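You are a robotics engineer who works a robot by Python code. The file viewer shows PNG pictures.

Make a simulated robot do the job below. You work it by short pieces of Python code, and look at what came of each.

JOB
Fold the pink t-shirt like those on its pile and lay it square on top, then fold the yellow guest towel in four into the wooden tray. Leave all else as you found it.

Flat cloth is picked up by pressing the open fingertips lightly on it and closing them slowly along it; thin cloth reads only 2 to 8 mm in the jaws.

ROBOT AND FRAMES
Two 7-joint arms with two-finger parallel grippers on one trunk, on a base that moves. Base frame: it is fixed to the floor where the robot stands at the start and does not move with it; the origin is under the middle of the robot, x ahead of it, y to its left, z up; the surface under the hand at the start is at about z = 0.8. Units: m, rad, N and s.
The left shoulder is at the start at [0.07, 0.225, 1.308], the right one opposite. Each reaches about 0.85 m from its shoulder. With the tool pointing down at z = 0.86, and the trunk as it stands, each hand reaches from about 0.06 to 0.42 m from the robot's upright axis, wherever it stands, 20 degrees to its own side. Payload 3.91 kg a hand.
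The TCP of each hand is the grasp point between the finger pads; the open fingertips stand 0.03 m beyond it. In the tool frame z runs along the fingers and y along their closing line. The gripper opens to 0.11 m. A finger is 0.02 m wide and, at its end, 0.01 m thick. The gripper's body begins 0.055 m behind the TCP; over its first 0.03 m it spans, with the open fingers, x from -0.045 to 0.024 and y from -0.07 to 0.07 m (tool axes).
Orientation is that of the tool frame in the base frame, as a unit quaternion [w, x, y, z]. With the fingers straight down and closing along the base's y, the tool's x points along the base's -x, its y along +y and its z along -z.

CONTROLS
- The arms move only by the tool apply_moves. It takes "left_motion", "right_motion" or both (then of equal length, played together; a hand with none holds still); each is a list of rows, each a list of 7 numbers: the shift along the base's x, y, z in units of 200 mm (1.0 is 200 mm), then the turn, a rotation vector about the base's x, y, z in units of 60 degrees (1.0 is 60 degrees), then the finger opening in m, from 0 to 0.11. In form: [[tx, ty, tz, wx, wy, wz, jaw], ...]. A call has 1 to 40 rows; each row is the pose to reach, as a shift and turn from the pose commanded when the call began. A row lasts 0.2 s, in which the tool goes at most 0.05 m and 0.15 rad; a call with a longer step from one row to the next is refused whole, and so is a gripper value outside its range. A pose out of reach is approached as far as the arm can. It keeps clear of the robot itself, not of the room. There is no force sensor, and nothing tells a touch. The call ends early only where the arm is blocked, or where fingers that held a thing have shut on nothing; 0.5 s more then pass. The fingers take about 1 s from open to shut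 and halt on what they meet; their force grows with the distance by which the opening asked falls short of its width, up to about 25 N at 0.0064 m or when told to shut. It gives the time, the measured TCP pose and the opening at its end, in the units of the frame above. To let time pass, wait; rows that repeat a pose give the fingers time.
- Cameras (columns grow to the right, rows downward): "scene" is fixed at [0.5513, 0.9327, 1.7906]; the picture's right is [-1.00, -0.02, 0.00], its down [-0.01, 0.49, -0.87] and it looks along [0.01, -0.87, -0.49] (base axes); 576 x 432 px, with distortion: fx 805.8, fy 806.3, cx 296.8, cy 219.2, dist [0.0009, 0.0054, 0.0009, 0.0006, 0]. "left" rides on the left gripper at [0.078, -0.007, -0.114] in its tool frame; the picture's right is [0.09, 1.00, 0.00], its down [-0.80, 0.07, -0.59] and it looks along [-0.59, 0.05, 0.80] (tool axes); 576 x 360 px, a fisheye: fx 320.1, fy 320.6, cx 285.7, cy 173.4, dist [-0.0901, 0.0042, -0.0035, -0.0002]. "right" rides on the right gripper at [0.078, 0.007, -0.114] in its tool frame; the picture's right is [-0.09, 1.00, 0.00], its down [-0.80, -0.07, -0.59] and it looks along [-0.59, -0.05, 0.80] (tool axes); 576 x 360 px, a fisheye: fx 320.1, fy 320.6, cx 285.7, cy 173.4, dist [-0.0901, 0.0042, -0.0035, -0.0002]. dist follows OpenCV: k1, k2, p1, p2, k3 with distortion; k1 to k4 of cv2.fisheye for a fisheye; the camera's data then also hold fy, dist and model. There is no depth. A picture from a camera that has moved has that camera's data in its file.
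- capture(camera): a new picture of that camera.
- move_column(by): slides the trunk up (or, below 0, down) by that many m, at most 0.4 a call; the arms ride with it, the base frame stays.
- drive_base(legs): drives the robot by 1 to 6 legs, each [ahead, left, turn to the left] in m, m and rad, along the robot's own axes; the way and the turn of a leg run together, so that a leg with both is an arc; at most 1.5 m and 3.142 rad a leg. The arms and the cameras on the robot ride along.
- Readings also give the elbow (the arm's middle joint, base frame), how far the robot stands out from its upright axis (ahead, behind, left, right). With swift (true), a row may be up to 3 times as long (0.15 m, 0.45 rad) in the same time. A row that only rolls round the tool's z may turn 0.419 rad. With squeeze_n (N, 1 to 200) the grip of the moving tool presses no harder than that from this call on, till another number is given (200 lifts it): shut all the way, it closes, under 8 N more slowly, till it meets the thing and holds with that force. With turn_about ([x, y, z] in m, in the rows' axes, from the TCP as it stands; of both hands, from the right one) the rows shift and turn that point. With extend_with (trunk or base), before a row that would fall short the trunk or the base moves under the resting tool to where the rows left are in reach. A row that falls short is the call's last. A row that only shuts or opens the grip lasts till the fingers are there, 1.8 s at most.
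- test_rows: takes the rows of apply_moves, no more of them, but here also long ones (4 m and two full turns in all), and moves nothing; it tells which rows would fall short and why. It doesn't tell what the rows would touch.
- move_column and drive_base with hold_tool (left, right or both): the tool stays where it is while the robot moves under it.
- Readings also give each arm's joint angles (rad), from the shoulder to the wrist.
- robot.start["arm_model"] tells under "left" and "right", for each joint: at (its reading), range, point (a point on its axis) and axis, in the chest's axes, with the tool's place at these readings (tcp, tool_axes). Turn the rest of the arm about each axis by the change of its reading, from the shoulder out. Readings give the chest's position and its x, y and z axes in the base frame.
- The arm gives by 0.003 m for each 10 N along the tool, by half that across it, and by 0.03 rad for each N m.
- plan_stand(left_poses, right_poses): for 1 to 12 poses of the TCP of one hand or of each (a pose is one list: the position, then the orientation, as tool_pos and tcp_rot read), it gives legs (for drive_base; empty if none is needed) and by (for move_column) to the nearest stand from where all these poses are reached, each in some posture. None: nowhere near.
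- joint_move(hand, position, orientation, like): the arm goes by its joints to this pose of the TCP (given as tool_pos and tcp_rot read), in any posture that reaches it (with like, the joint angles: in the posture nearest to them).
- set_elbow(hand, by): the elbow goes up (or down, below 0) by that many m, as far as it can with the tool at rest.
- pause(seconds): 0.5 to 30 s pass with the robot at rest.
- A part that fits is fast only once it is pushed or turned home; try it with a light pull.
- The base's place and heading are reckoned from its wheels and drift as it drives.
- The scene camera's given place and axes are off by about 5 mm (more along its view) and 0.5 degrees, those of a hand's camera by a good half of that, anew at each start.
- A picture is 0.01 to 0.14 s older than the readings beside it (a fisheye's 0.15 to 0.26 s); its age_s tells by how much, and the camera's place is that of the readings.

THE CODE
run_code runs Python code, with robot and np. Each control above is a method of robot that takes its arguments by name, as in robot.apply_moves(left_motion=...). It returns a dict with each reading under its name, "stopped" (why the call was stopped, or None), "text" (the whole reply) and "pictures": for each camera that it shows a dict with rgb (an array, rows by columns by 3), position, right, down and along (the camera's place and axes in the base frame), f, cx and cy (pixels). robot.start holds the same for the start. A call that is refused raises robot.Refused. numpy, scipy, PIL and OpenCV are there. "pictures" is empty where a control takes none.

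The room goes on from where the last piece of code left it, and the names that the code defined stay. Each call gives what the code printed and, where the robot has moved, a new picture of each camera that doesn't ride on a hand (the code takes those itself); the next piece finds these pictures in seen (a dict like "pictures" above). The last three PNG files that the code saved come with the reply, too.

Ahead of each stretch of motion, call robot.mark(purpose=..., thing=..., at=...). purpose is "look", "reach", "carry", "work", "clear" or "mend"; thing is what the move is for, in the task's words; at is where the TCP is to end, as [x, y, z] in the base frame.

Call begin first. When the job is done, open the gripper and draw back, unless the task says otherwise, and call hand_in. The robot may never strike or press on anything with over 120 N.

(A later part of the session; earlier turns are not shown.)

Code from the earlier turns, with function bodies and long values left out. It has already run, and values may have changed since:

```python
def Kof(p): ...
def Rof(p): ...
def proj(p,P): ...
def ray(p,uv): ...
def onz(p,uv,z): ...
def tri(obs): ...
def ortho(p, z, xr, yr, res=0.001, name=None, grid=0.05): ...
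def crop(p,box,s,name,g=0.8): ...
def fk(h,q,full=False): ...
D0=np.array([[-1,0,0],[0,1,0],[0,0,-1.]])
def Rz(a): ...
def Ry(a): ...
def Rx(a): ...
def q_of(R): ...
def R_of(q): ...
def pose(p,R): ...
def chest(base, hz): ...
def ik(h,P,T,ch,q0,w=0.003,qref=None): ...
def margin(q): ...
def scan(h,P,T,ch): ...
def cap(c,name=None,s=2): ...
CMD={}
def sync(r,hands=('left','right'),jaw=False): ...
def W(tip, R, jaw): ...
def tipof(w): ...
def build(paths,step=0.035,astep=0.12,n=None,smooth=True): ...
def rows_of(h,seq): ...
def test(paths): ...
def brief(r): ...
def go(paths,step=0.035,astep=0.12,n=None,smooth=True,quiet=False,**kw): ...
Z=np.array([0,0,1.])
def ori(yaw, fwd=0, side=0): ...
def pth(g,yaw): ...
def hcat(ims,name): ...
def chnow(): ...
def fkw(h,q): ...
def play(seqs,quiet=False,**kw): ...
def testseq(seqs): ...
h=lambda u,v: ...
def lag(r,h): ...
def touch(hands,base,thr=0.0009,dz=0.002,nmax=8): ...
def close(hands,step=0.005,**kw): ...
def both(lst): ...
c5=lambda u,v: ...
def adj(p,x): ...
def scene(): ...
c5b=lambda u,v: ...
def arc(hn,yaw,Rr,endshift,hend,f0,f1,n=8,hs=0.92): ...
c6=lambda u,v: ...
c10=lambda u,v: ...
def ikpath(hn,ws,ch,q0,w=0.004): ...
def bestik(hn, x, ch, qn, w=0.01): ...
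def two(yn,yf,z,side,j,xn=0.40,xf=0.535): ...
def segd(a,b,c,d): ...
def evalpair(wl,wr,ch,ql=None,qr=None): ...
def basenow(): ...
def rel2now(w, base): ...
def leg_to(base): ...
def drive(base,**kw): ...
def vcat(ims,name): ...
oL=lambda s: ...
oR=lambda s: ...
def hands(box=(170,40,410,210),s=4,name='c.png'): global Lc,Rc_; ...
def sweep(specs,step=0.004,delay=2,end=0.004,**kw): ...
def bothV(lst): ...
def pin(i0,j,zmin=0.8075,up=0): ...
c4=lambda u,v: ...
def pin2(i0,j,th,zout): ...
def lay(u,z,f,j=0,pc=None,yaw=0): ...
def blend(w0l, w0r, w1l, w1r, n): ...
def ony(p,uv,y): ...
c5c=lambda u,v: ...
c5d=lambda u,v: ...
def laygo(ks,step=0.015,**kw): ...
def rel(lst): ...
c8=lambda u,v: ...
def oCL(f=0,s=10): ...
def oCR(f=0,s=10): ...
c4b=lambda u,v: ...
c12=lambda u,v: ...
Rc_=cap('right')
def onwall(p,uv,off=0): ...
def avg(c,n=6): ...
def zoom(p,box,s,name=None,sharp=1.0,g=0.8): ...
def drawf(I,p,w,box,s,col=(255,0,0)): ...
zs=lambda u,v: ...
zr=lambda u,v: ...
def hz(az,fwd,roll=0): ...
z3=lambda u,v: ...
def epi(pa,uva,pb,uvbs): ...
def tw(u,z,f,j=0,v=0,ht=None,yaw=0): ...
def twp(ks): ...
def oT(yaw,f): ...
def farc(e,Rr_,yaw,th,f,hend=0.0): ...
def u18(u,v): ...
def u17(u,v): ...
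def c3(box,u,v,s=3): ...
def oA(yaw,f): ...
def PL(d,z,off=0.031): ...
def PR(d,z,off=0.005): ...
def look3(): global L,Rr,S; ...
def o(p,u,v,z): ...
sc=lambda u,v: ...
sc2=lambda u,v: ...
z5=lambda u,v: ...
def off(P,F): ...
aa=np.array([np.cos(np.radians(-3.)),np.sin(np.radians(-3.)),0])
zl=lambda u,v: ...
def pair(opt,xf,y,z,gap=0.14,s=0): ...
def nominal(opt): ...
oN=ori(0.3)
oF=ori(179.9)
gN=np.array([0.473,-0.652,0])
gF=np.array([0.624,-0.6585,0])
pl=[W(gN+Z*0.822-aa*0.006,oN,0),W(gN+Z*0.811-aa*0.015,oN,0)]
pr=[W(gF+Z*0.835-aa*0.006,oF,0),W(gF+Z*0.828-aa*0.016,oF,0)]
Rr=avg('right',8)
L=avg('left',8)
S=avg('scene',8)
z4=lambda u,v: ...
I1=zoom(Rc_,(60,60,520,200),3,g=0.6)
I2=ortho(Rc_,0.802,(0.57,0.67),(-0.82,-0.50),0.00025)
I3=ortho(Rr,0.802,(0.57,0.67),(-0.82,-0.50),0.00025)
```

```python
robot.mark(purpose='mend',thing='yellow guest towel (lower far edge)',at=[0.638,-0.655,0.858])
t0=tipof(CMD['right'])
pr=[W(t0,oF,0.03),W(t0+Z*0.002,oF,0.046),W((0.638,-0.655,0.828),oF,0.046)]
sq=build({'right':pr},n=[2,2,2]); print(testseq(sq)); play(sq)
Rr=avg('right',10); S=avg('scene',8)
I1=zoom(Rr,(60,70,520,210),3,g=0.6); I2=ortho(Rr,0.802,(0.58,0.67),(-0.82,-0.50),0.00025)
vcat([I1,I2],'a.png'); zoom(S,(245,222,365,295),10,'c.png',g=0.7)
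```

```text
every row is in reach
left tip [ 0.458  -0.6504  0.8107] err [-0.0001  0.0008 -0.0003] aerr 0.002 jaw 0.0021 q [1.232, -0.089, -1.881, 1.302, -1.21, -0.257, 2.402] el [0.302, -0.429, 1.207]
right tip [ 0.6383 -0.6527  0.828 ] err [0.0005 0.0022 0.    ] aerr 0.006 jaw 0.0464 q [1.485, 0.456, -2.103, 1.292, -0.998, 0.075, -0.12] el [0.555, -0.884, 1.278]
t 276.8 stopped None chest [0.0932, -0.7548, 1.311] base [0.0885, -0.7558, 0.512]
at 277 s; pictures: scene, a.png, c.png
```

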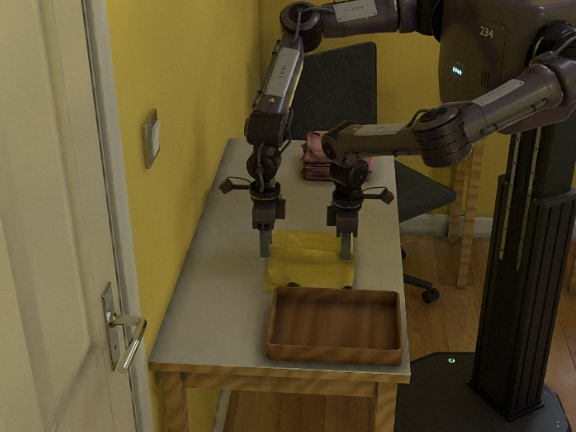

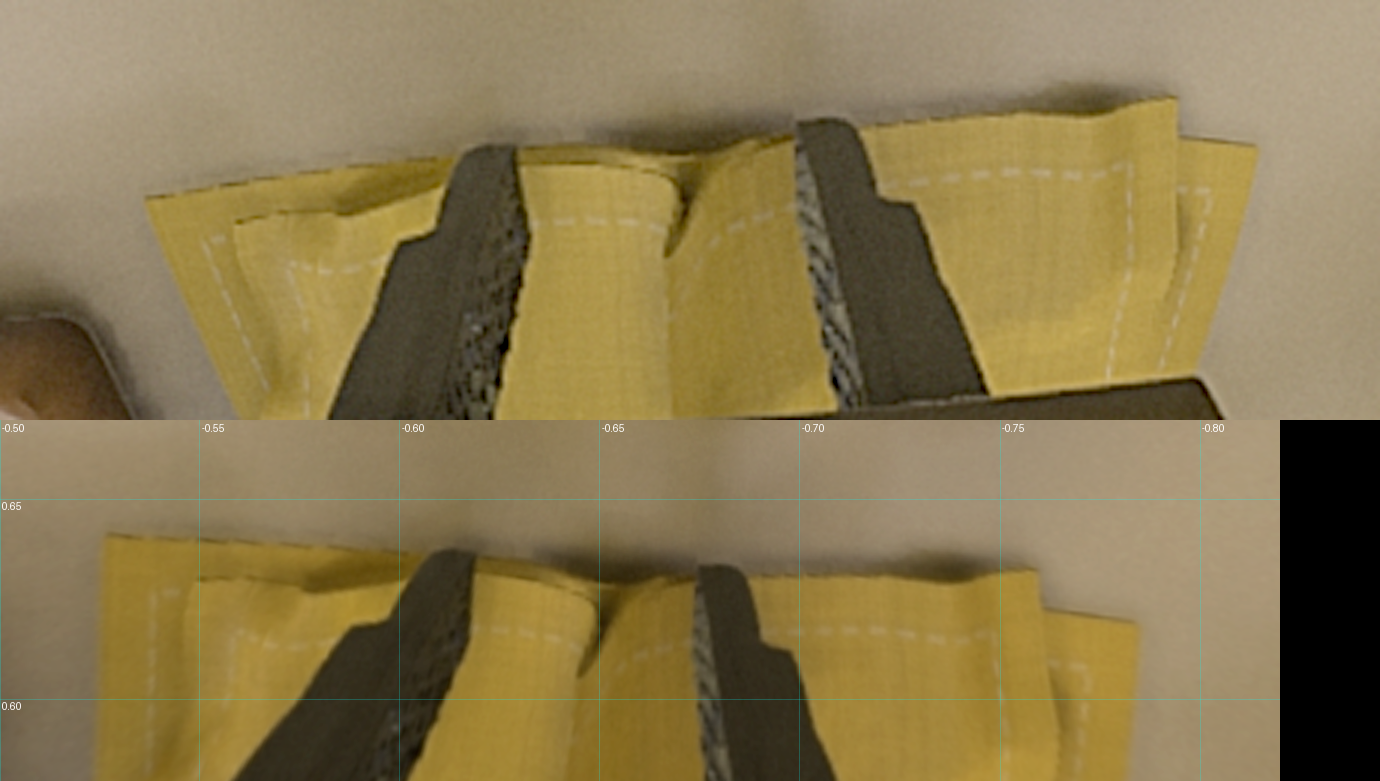

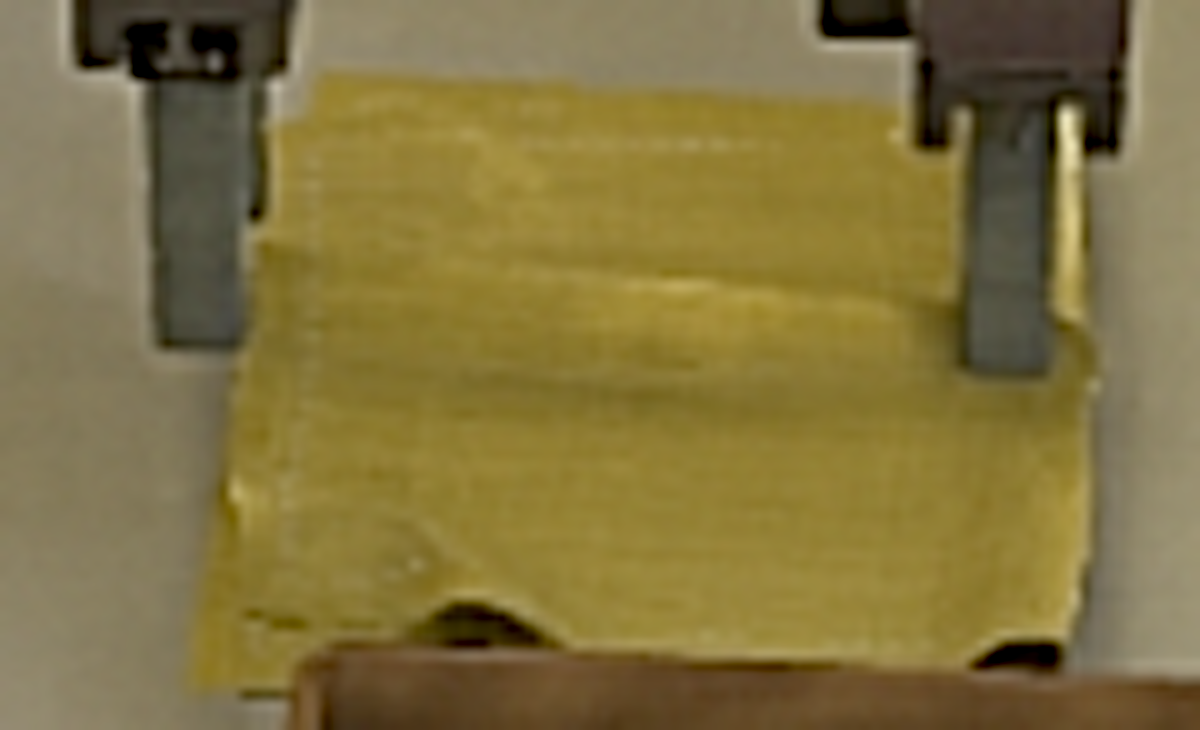

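```python
oP=Rz(2)@Rz(180)@D0
wp=W((0.6435,-0.655,0.8005),oP,0.106)
bx=np.array([130,80,450,180]); I=drawf(zoom(Rr,tuple(bx),5,g=0.6),Rr,wp,bx,5); I.save('a.png')
sq=build({'right':[W((0.6435,-0.655,0.815),oP,0.106),wp]},n=[4,2]); print(testseq(sq))
```

```text
every row is in reach
at 277 s; pictures: scene, a.png
```

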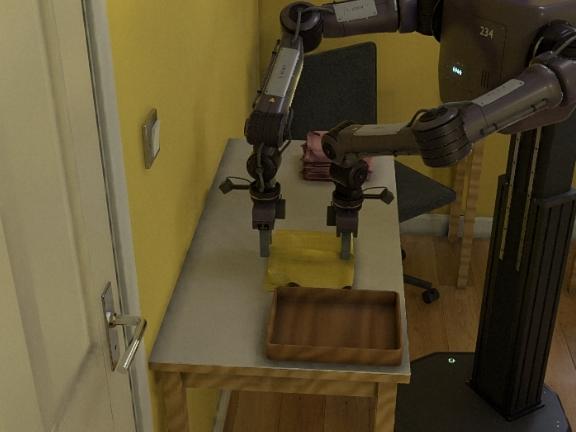

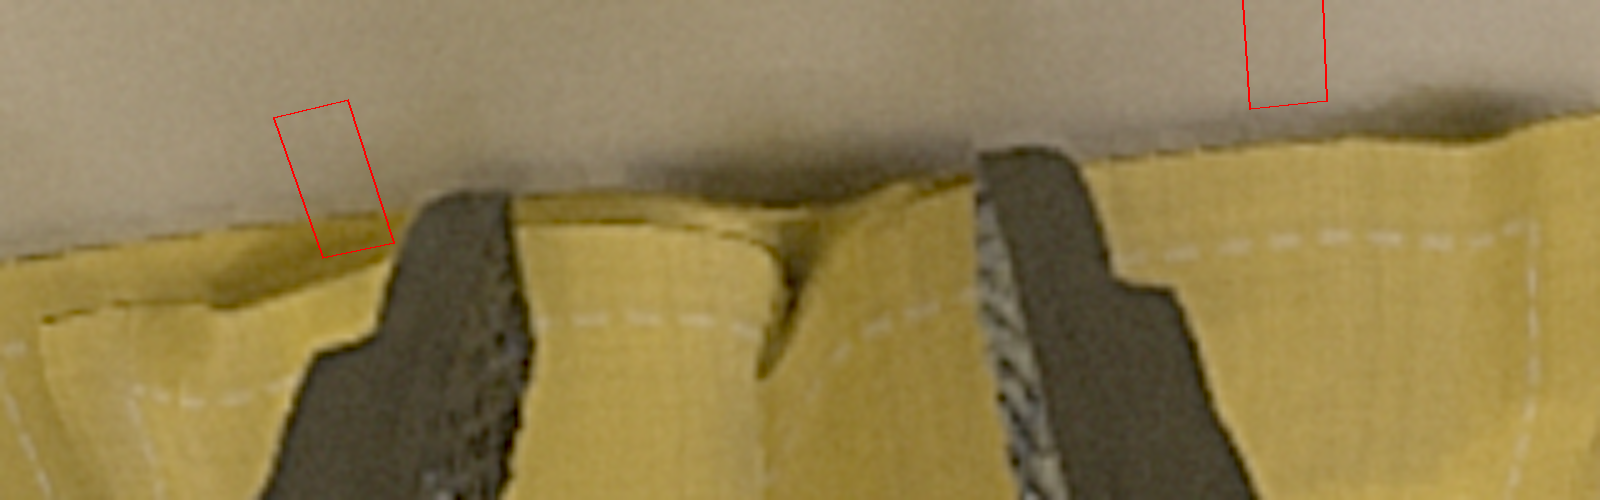

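```python
robot.mark(purpose='mend',thing='yellow guest towel (pin the lower edge)',at=[0.643,-0.655,0.83])
go({'right':[W((0.644,-0.655,0.815),oP,0.106),W((0.6425,-0.655,0.8002),oP,0.106)]},n=[4,2])
R0=avg('right',6)
robot.mark(purpose='mend',thing='yellow guest towel (draw the upper layer back)',at=[0.445,-0.65,0.84])
go({'left':[W(gN+Z*0.809-aa*0.028,oN,0)]},n=[3])
Rr=avg('right',10); L=avg('left',6); S=avg('scene',8)
vcat([zoom(R0,(40,90,540,210),3,g=0.6),zoom(Rr,(40,90,540,210),3,g=0.6),ortho(Rr,0.802,(0.59,0.66),(-0.82,-0.50),0.00022)],'a.png'); zoom(L,(60,50,520,190),3,'b.png',g=0.6); zoom(S,(245,222,365,295),10,'c.png',g=0.7)
```

```text
left tip [ 0.4575 -0.6505  0.8111] err [-0.0006  0.0007  0.0001] aerr 0.002 jaw 0.0021 q [1.232, -0.089, -1.881, 1.3, -1.21, -0.257, 2.402] el [0.302, -0.429, 1.207]
right tip [ 0.6424 -0.6529  0.8018] err [0.     0.002  0.0016] aerr 0.003 jaw 0.1059 q [1.436, 0.412, -2.136, 1.204, -0.942, 0.089, -0.232] el [0.551, -0.873, 1.263]
t 278.6 stopped None chest [0.092, -0.7553, 1.3111] base [0.0885, -0.7558, 0.512]
left tip [ 0.4446 -0.6492  0.8094] err [-0.0005  0.0013  0.0004] aerr 0.004 jaw 0.0021 q [1.225, -0.059, -1.883, 1.36, -1.211, -0.284, 2.428] el [0.298, -0.422, 1.204]
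right tip [ 0.6423 -0.6528  0.8017] err [-0.0001  0.0021  0.0015] aerr 0.005 jaw 0.1059 q [1.436, 0.415, -2.135, 1.208, -0.942, 0.089, -0.232] el [0.552, -0.874, 1.263]
t 279.5 stopped None chest [0.0922, -0.7551, 1.311] base [0.0885, -0.7558, 0.512]
at 280 s; pictures: scene, a.png, b.png, c.png
```

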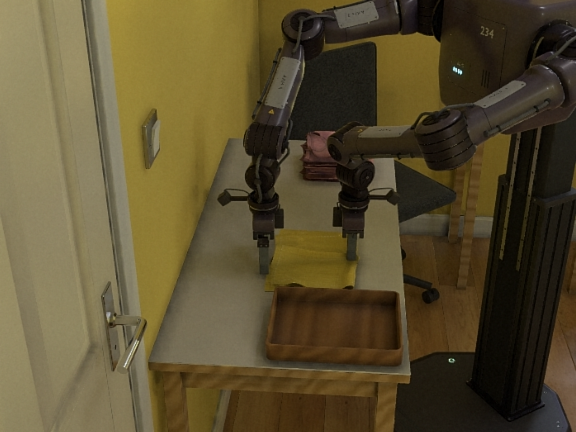

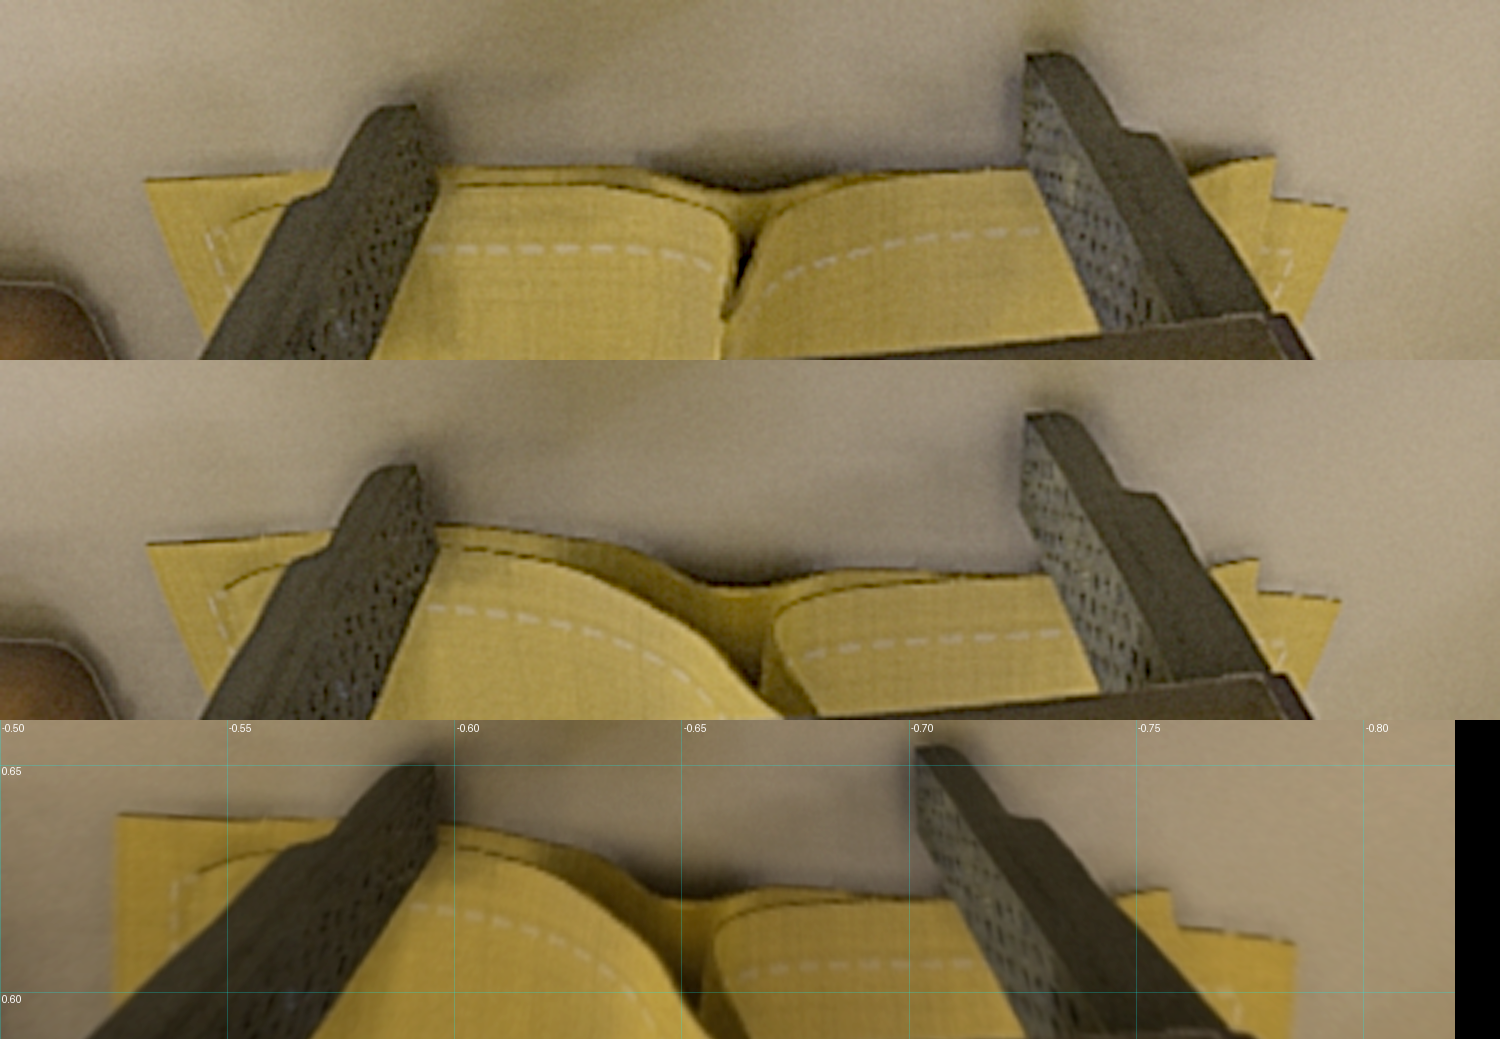

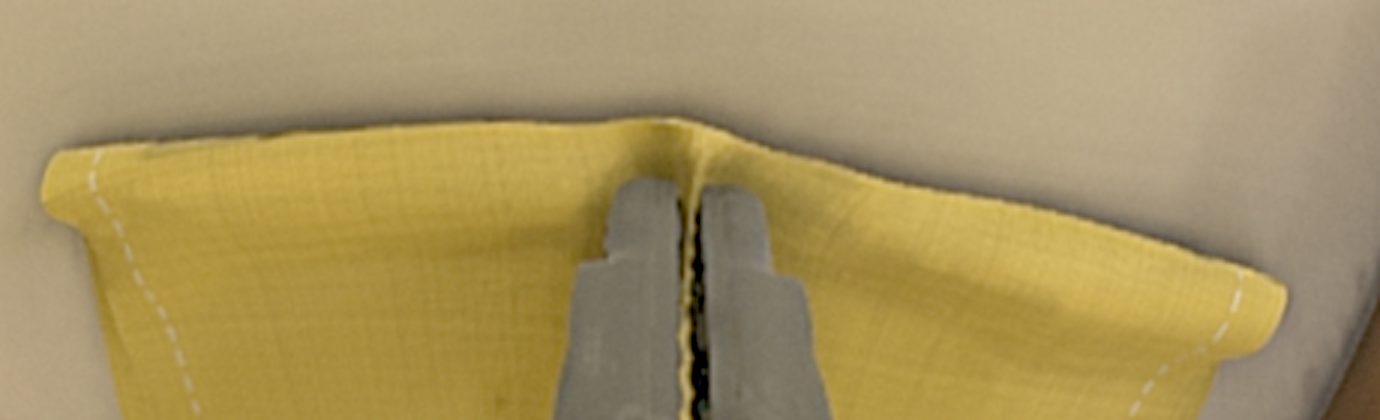

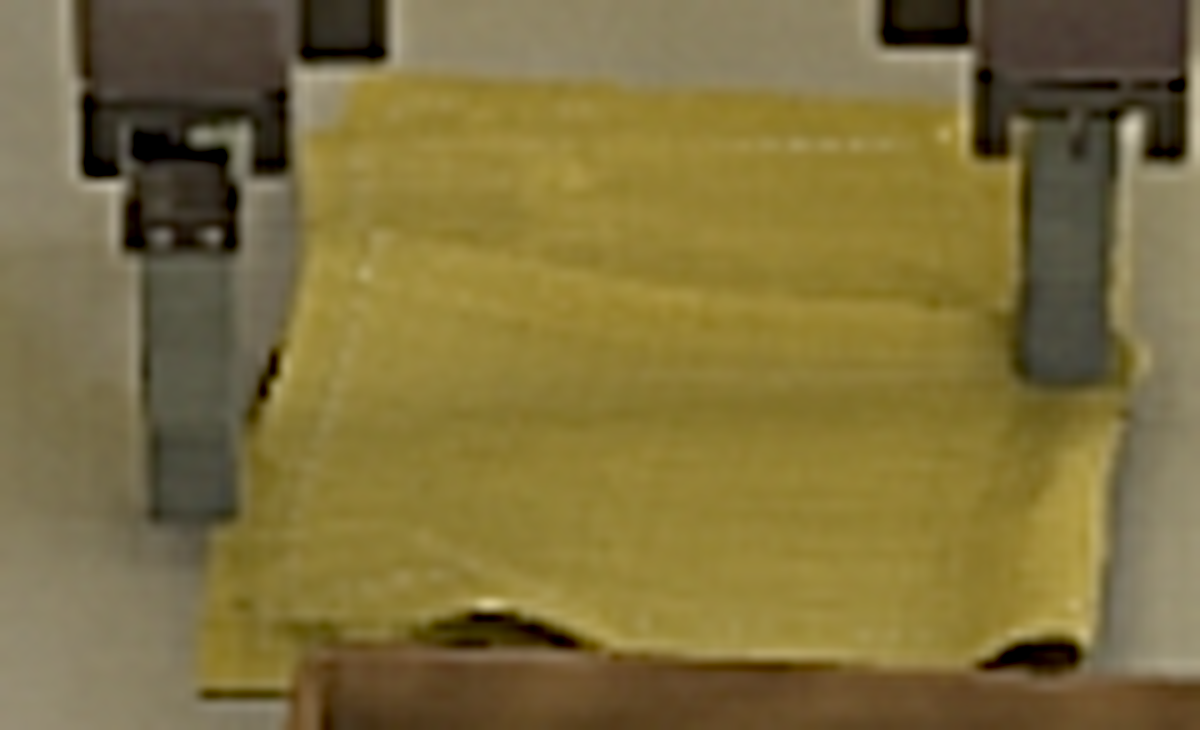

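```python
robot.mark(purpose='mend',thing='yellow guest towel (spread the upper ridge)',at=[0.607,-0.657,0.832])
oQ=Rz(-6)@Rz(180)@D0
c=np.array([0.607,-0.658,0])
pr=[W((0.640,-0.655,0.822),oP,0.09),W(c+Z*0.824,oQ,0.058),W(c+Z*0.812,oQ,0.058),W(c+Z*0.8014,oQ,0.058)]
sq=build({'right':pr},n=[2,4,1,2]); print(testseq(sq)); play(sq)
Rr=avg('right',8)
vcat([zoom(Rr,(40,60,540,210),3,g=0.6),ortho(Rr,0.802,(0.58,0.66),(-0.82,-0.50),0.00022)],'a.png')
```

```text
every row is in reach
left tip [ 0.4444 -0.6495  0.8098] err [-0.0007  0.001   0.0008] aerr 0.003 jaw 0.0021 q [1.225, -0.061, -1.883, 1.36, -1.213, -0.283, 2.428] el [0.298, -0.422, 1.204]
right tip [ 0.6063 -0.6564  0.8027] err [-0.0008  0.0017  0.0013] aerr 0.005 jaw 0.0578 q [1.436, 0.457, -2.11, 1.358, -0.962, -0.005, -0.019] el [0.553, -0.886, 1.263]
t 281.6 stopped None chest [0.092, -0.7552, 1.3106] base [0.0885, -0.7558, 0.512]
at 282 s; pictures: scene, a.png
```

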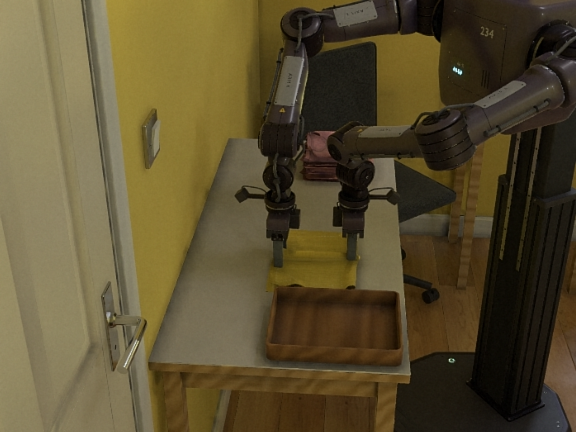

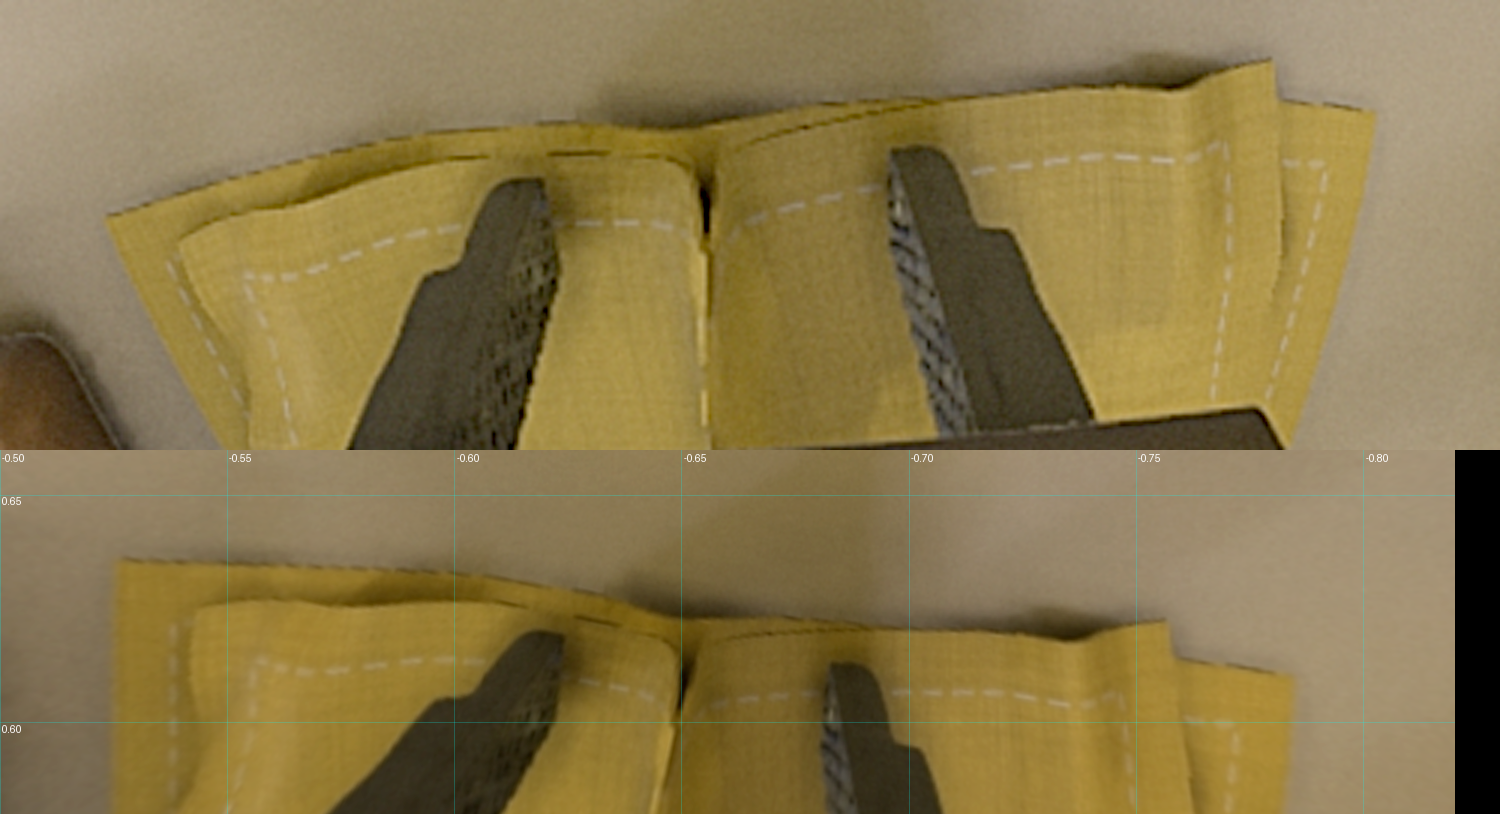

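```python
ey=oQ[:,1]*np.sign(oQ[1,1])
js=[0.066,0.074,0.082,0.090,0.098,0.105,0.105]; sh=[0,0,0.001,0.002,0.003,0.004,0.005]
play({'right':[W(c+Z*0.8014-ey*s,oQ,j) for j,s in zip(js,sh)]})
Rr=avg('right',8); S=avg('scene',8)
vcat([zoom(Rr,(40,60,540,210),3,g=0.6),ortho(Rr,0.802,(0.58,0.66),(-0.82,-0.50),0.00022)],'a.png'); zoom(S,(245,222,365,295),10,'c.png',g=0.7)
```

```text
left tip [ 0.4447 -0.6493  0.8095] err [-0.0004  0.0012  0.0005] aerr 0.002 jaw 0.0021 q [1.225, -0.061, -1.883, 1.358, -1.213, -0.283, 2.428] el [0.298, -0.422, 1.204]
right tip [ 0.6057 -0.6607  0.8026] err [-0.0007  0.0022  0.0012] aerr 0.005 jaw 0.1048 q [1.436, 0.476, -2.11, 1.375, -0.956, -0.009, -0.026] el [0.5539, -0.892, 1.264]
t 283.8 stopped None chest [0.0922, -0.7548, 1.3105] base [0.0884, -0.7558, 0.512]
at 284 s; pictures: scene, a.png, c.png
```

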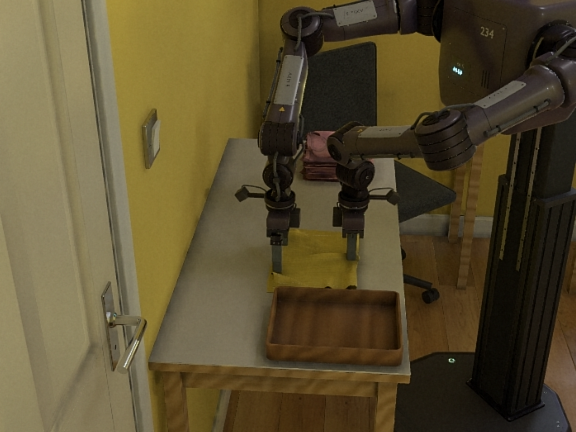

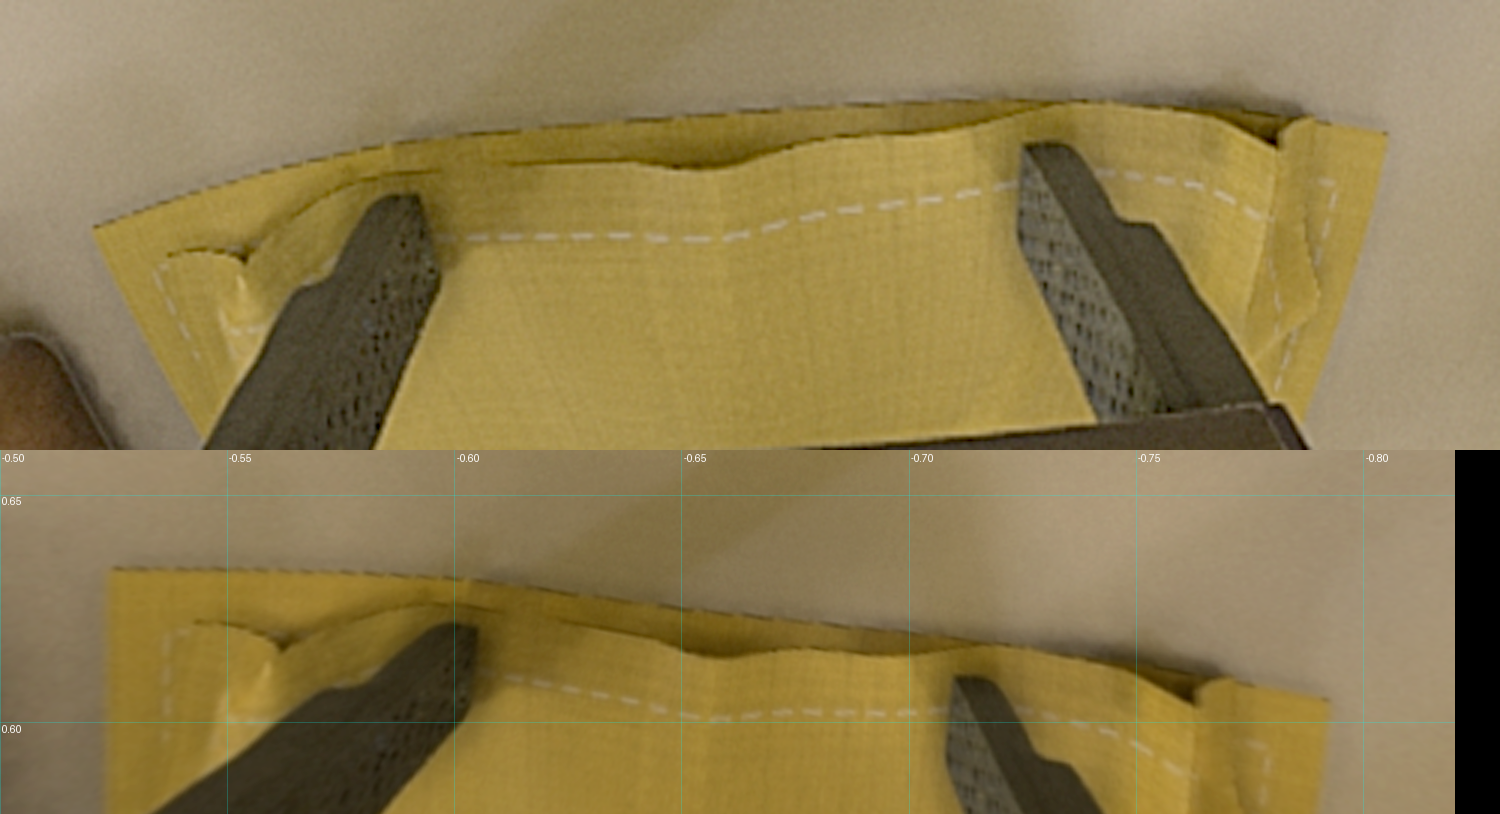

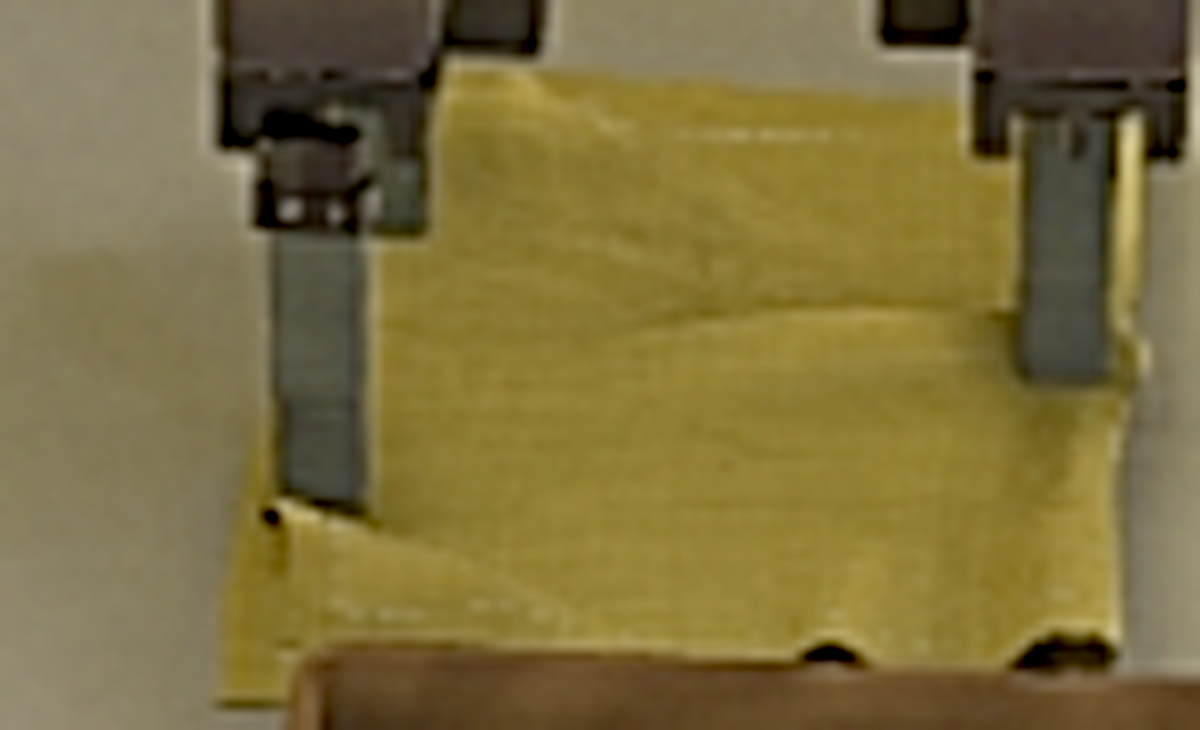

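```python
oG=Rz(-7)@Ry(12)@Rz(180)@D0; print(oG.round(3))
gF2=np.array([0.6150,-0.6615,0])
robot.mark(purpose='reach',thing='yellow guest towel (middle of the far edge, both layers)',at=[0.621,-0.662,0.83])
c1=tipof(CMD['right'])
pr=[W(c1+Z*0.014,oQ,0.105),W(gF2+Z*0.819,oG,0.044),W(gF2+Z*0.812,oG,0.044)]
sq=build({'right':pr},n=[1,4,1]); t=testseq(sq); print(t)
if t.startswith('every'):
    play(sq); Rr=avg('right',8)
    bx=np.array([180,80,390,180]); I=drawf(zoom(Rr,tuple(bx),7,g=0.6),Rr,W(gF2+Z*0.8035+np.array([-0.0007,0.002,0]),oG,0.044),bx,7)
    vcat([I,ortho(Rr,0.802,(0.58,0.66),(-0.82,-0.50),0.00022)],'a.png')
```

```text
[[ 0.971 -0.122 -0.206]
 [-0.119 -0.993  0.025]
 [-0.208  0.    -0.978]]
every row is in reach
left tip [ 0.4448 -0.6493  0.8094] err [-0.0003  0.0012  0.0004] aerr 0.002 jaw 0.0021 q [1.227, -0.061, -1.881, 1.361, -1.213, -0.283, 2.428] el [0.298, -0.422, 1.204]
right tip [ 0.6147 -0.66    0.8121] err [-0.0002  0.0015  0.0001] aerr 0.007 jaw 0.0439 q [1.421, 0.447, -2.08, 1.164, -1.018, 0.297, -0.166] el [0.552, -0.883, 1.259]
t 285.3 stopped None chest [0.0929, -0.7549, 1.3105] base [0.0884, -0.7558, 0.512]
at 285 s; pictures: scene, a.png
```

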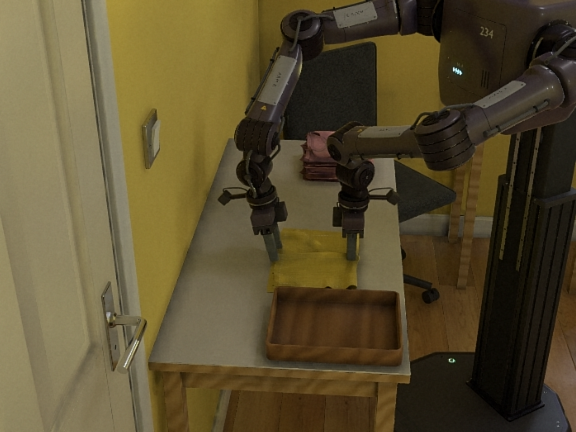

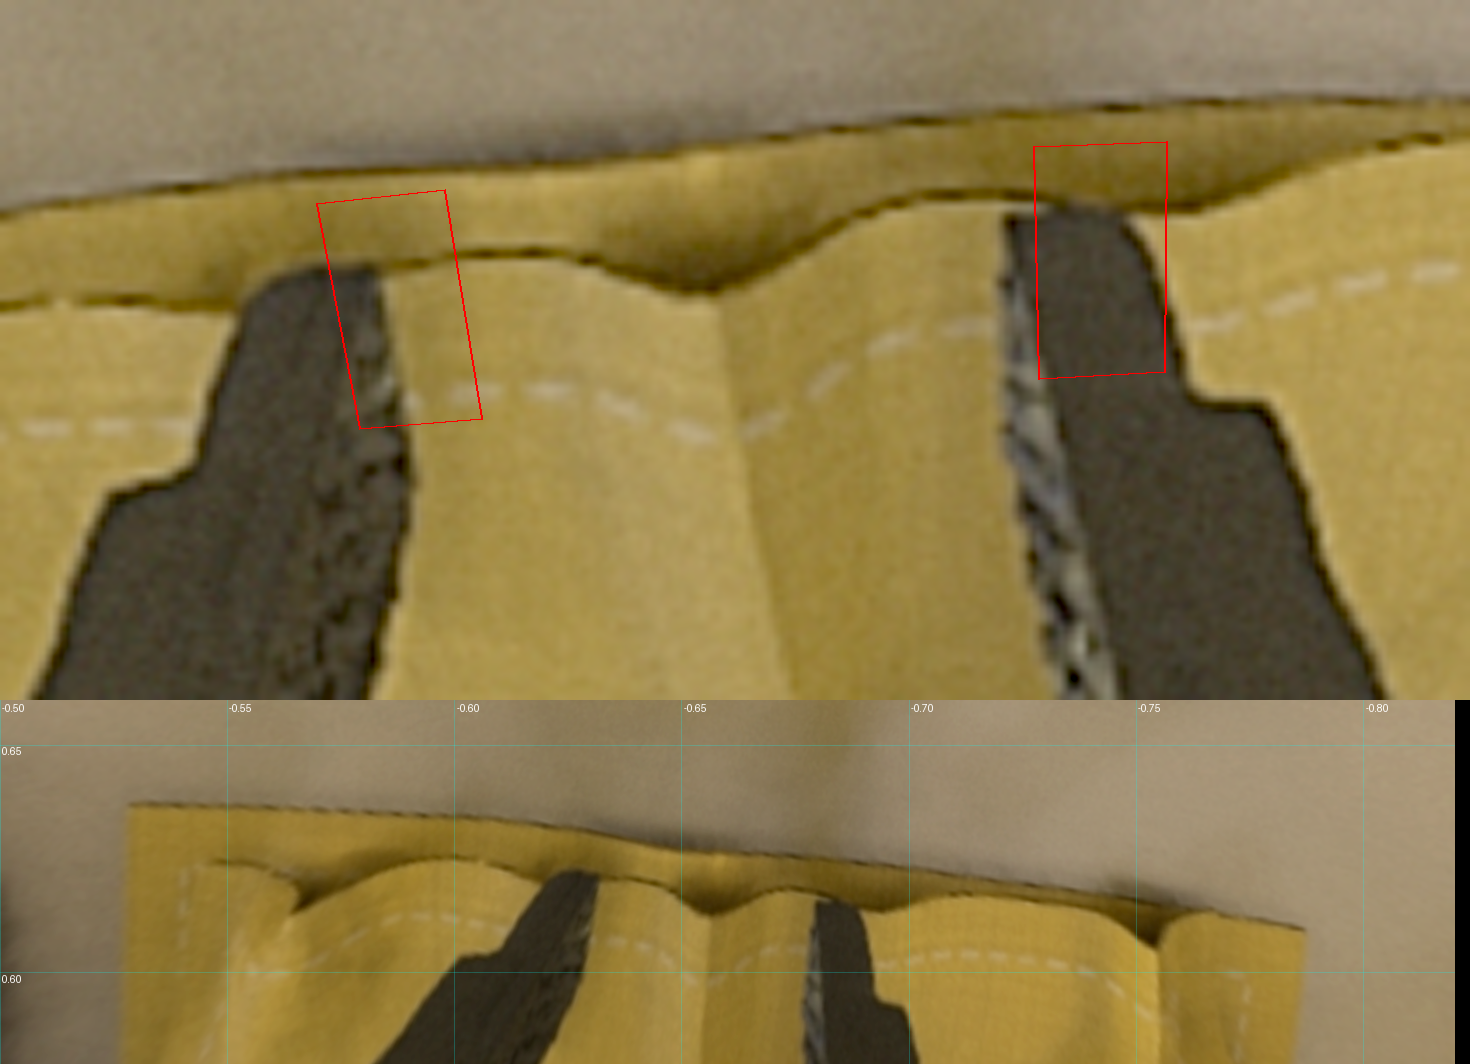

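```python
gF2=np.array([0.6165,-0.6620,0])
go({'right':[W(gF2+Z*0.8014,oG,0.044)]},n=[2])
R0=avg('right',4)
close(['right'],step=0.004)
Rr=avg('right',8)
vcat([zoom(R0,(40,60,540,200),3,g=0.6),zoom(Rr,(40,60,540,200),3,g=0.6),ortho(Rr,0.802,(0.58,0.66),(-0.82,-0.50),0.00022)],'a.png')
```

```text
left tip [ 0.4444 -0.6493  0.8097] err [-0.0007  0.0012  0.0007] aerr 0.002 jaw 0.0021 q [1.225, -0.061, -1.883, 1.36, -1.213, -0.283, 2.428] el [0.298, -0.422, 1.204]
right tip [ 0.6157 -0.6604  0.8029] err [-0.0007  0.0016  0.0015] aerr 0.005 jaw 0.0439 q [1.4, 0.429, -2.087, 1.127, -1.005, 0.302, -0.176] el [0.551, -0.878, 1.253]
t 286.0 stopped None chest [0.0921, -0.755, 1.3106] base [0.0885, -0.7558, 0.512]
left tip [ 0.4446 -0.6494  0.8095] err [-0.0005  0.0011  0.0005] aerr 0.002 jaw 0.0021 q [1.225, -0.061, -1.883, 1.36, -1.213, -0.283, 2.428] el [0.298, -0.422, 1.204]
right tip [ 0.6162 -0.6601  0.8027] err [-0.0003  0.002   0.0013] aerr 0.003 jaw 0.0021 q [1.398, 0.424, -2.086, 1.121, -1.011, 0.302, -0.175] el [0.55, -0.877, 1.253]
t 291.2 stopped None chest [0.0922, -0.7551, 1.3105] base [0.0884, -0.7558, 0.512]
at 291 s; pictures: scene, a.png
```

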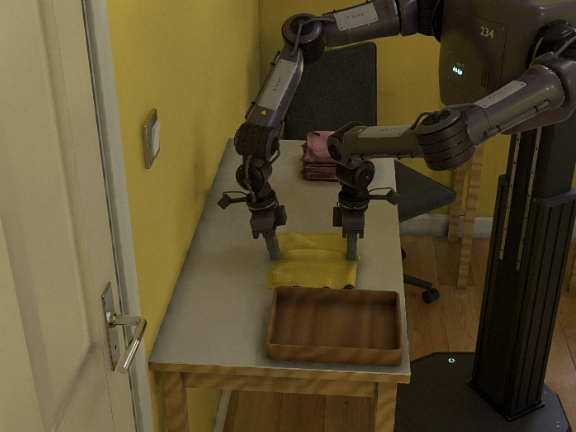

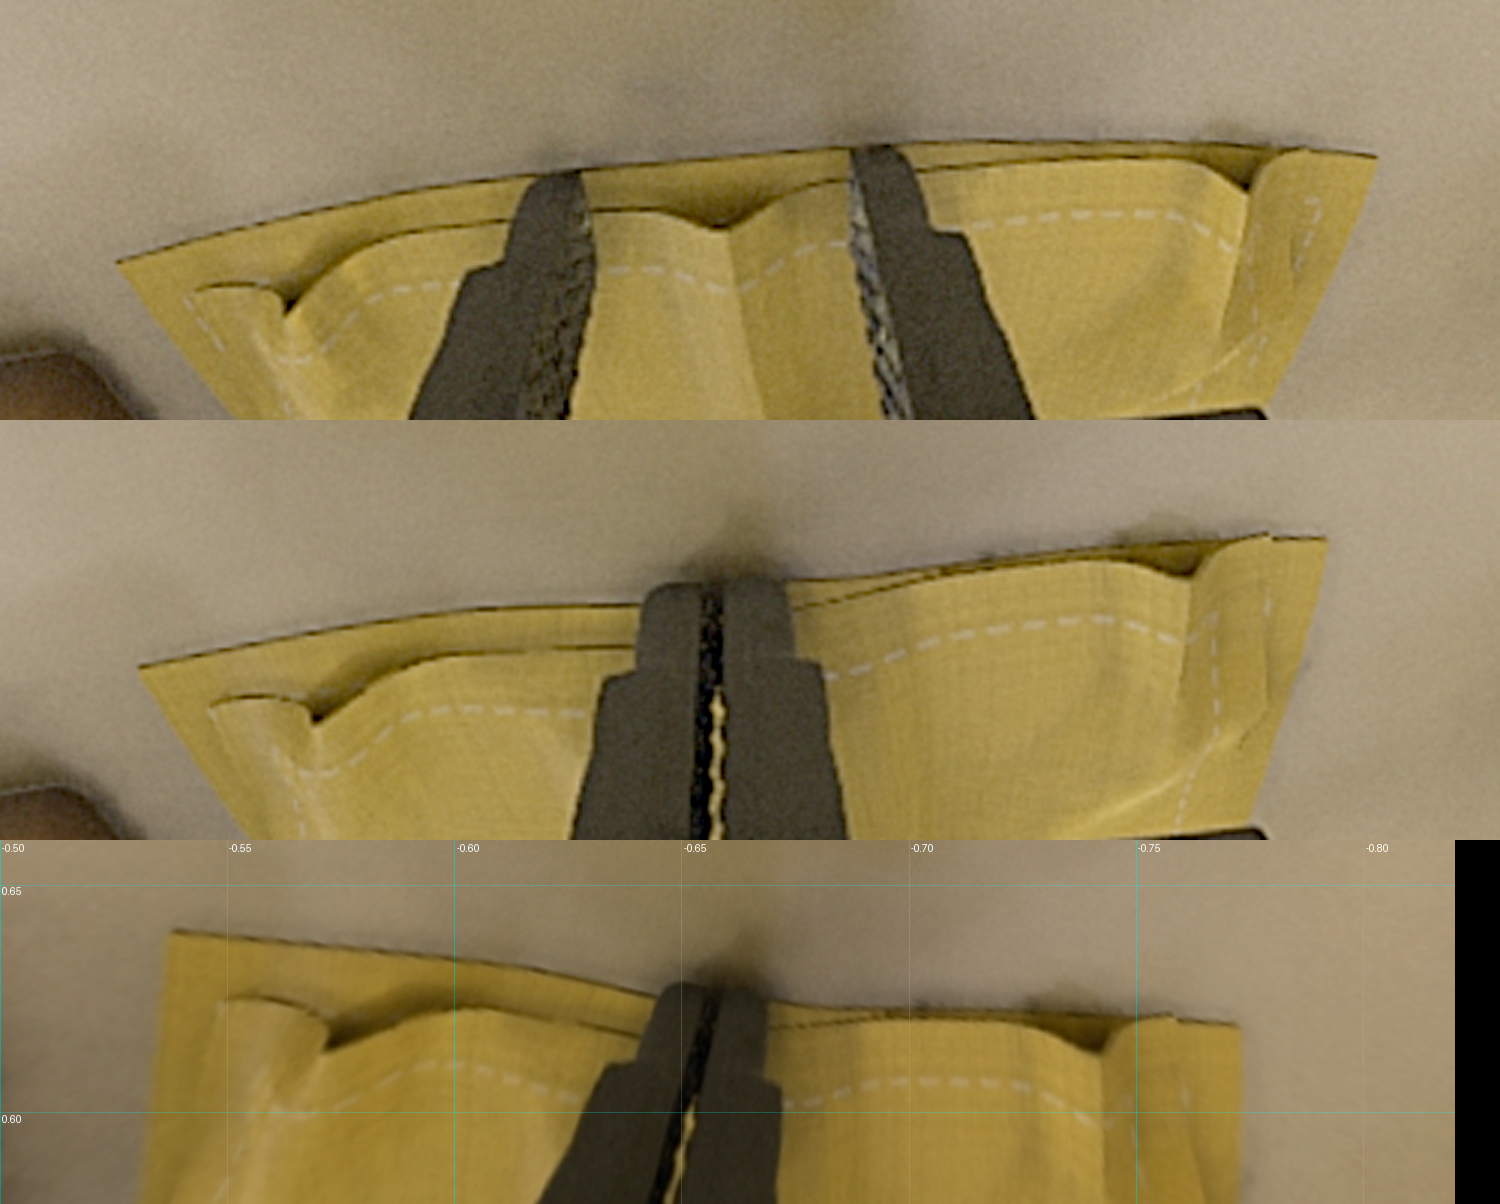

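```python
robot.mark(purpose='work',thing='yellow guest towel (second fold)',at=[0.612,-0.662,0.865])
tN=tipof(CMD['left'])
oG2=Rz(-5)@Ry(4)@Rz(180)@D0
go({'left':[W(tN+Z*0.024,oN,0)],'right':[W(gF2+Z*0.834-aa*0.003,oG2,0)]},n=[3])
Rr=avg('right',8); L=avg('left',6); S=avg('scene',8)
zoom(Rr,(70,50,510,210),3,'a.png',g=0.6); zoom(L,(60,50,520,210),3,'b.png',g=0.6); zoom(S,(245,215,370,295),9,'c.png',g=0.7)
```

```text
left tip [ 0.4447 -0.6497  0.8329] err [-0.0004  0.0008 -0.0001] aerr 0.003 jaw 0.0021 q [1.279, -0.051, -1.864, 1.421, -1.251, -0.253, 2.48] el [0.302, -0.417, 1.218]
right tip [ 0.6133 -0.6605  0.8342] err [-0.0002  0.0013  0.0002] aerr 0.003 jaw 0.0021 q [1.489, 0.504, -2.072, 1.368, -1.031, 0.098, -0.075] el [0.556, -0.899, 1.278]
t 292.3 stopped None chest [0.0925, -0.755, 1.3097] base [0.0884, -0.7558, 0.512]
at 292 s; pictures: scene, a.png, b.png, c.png
```

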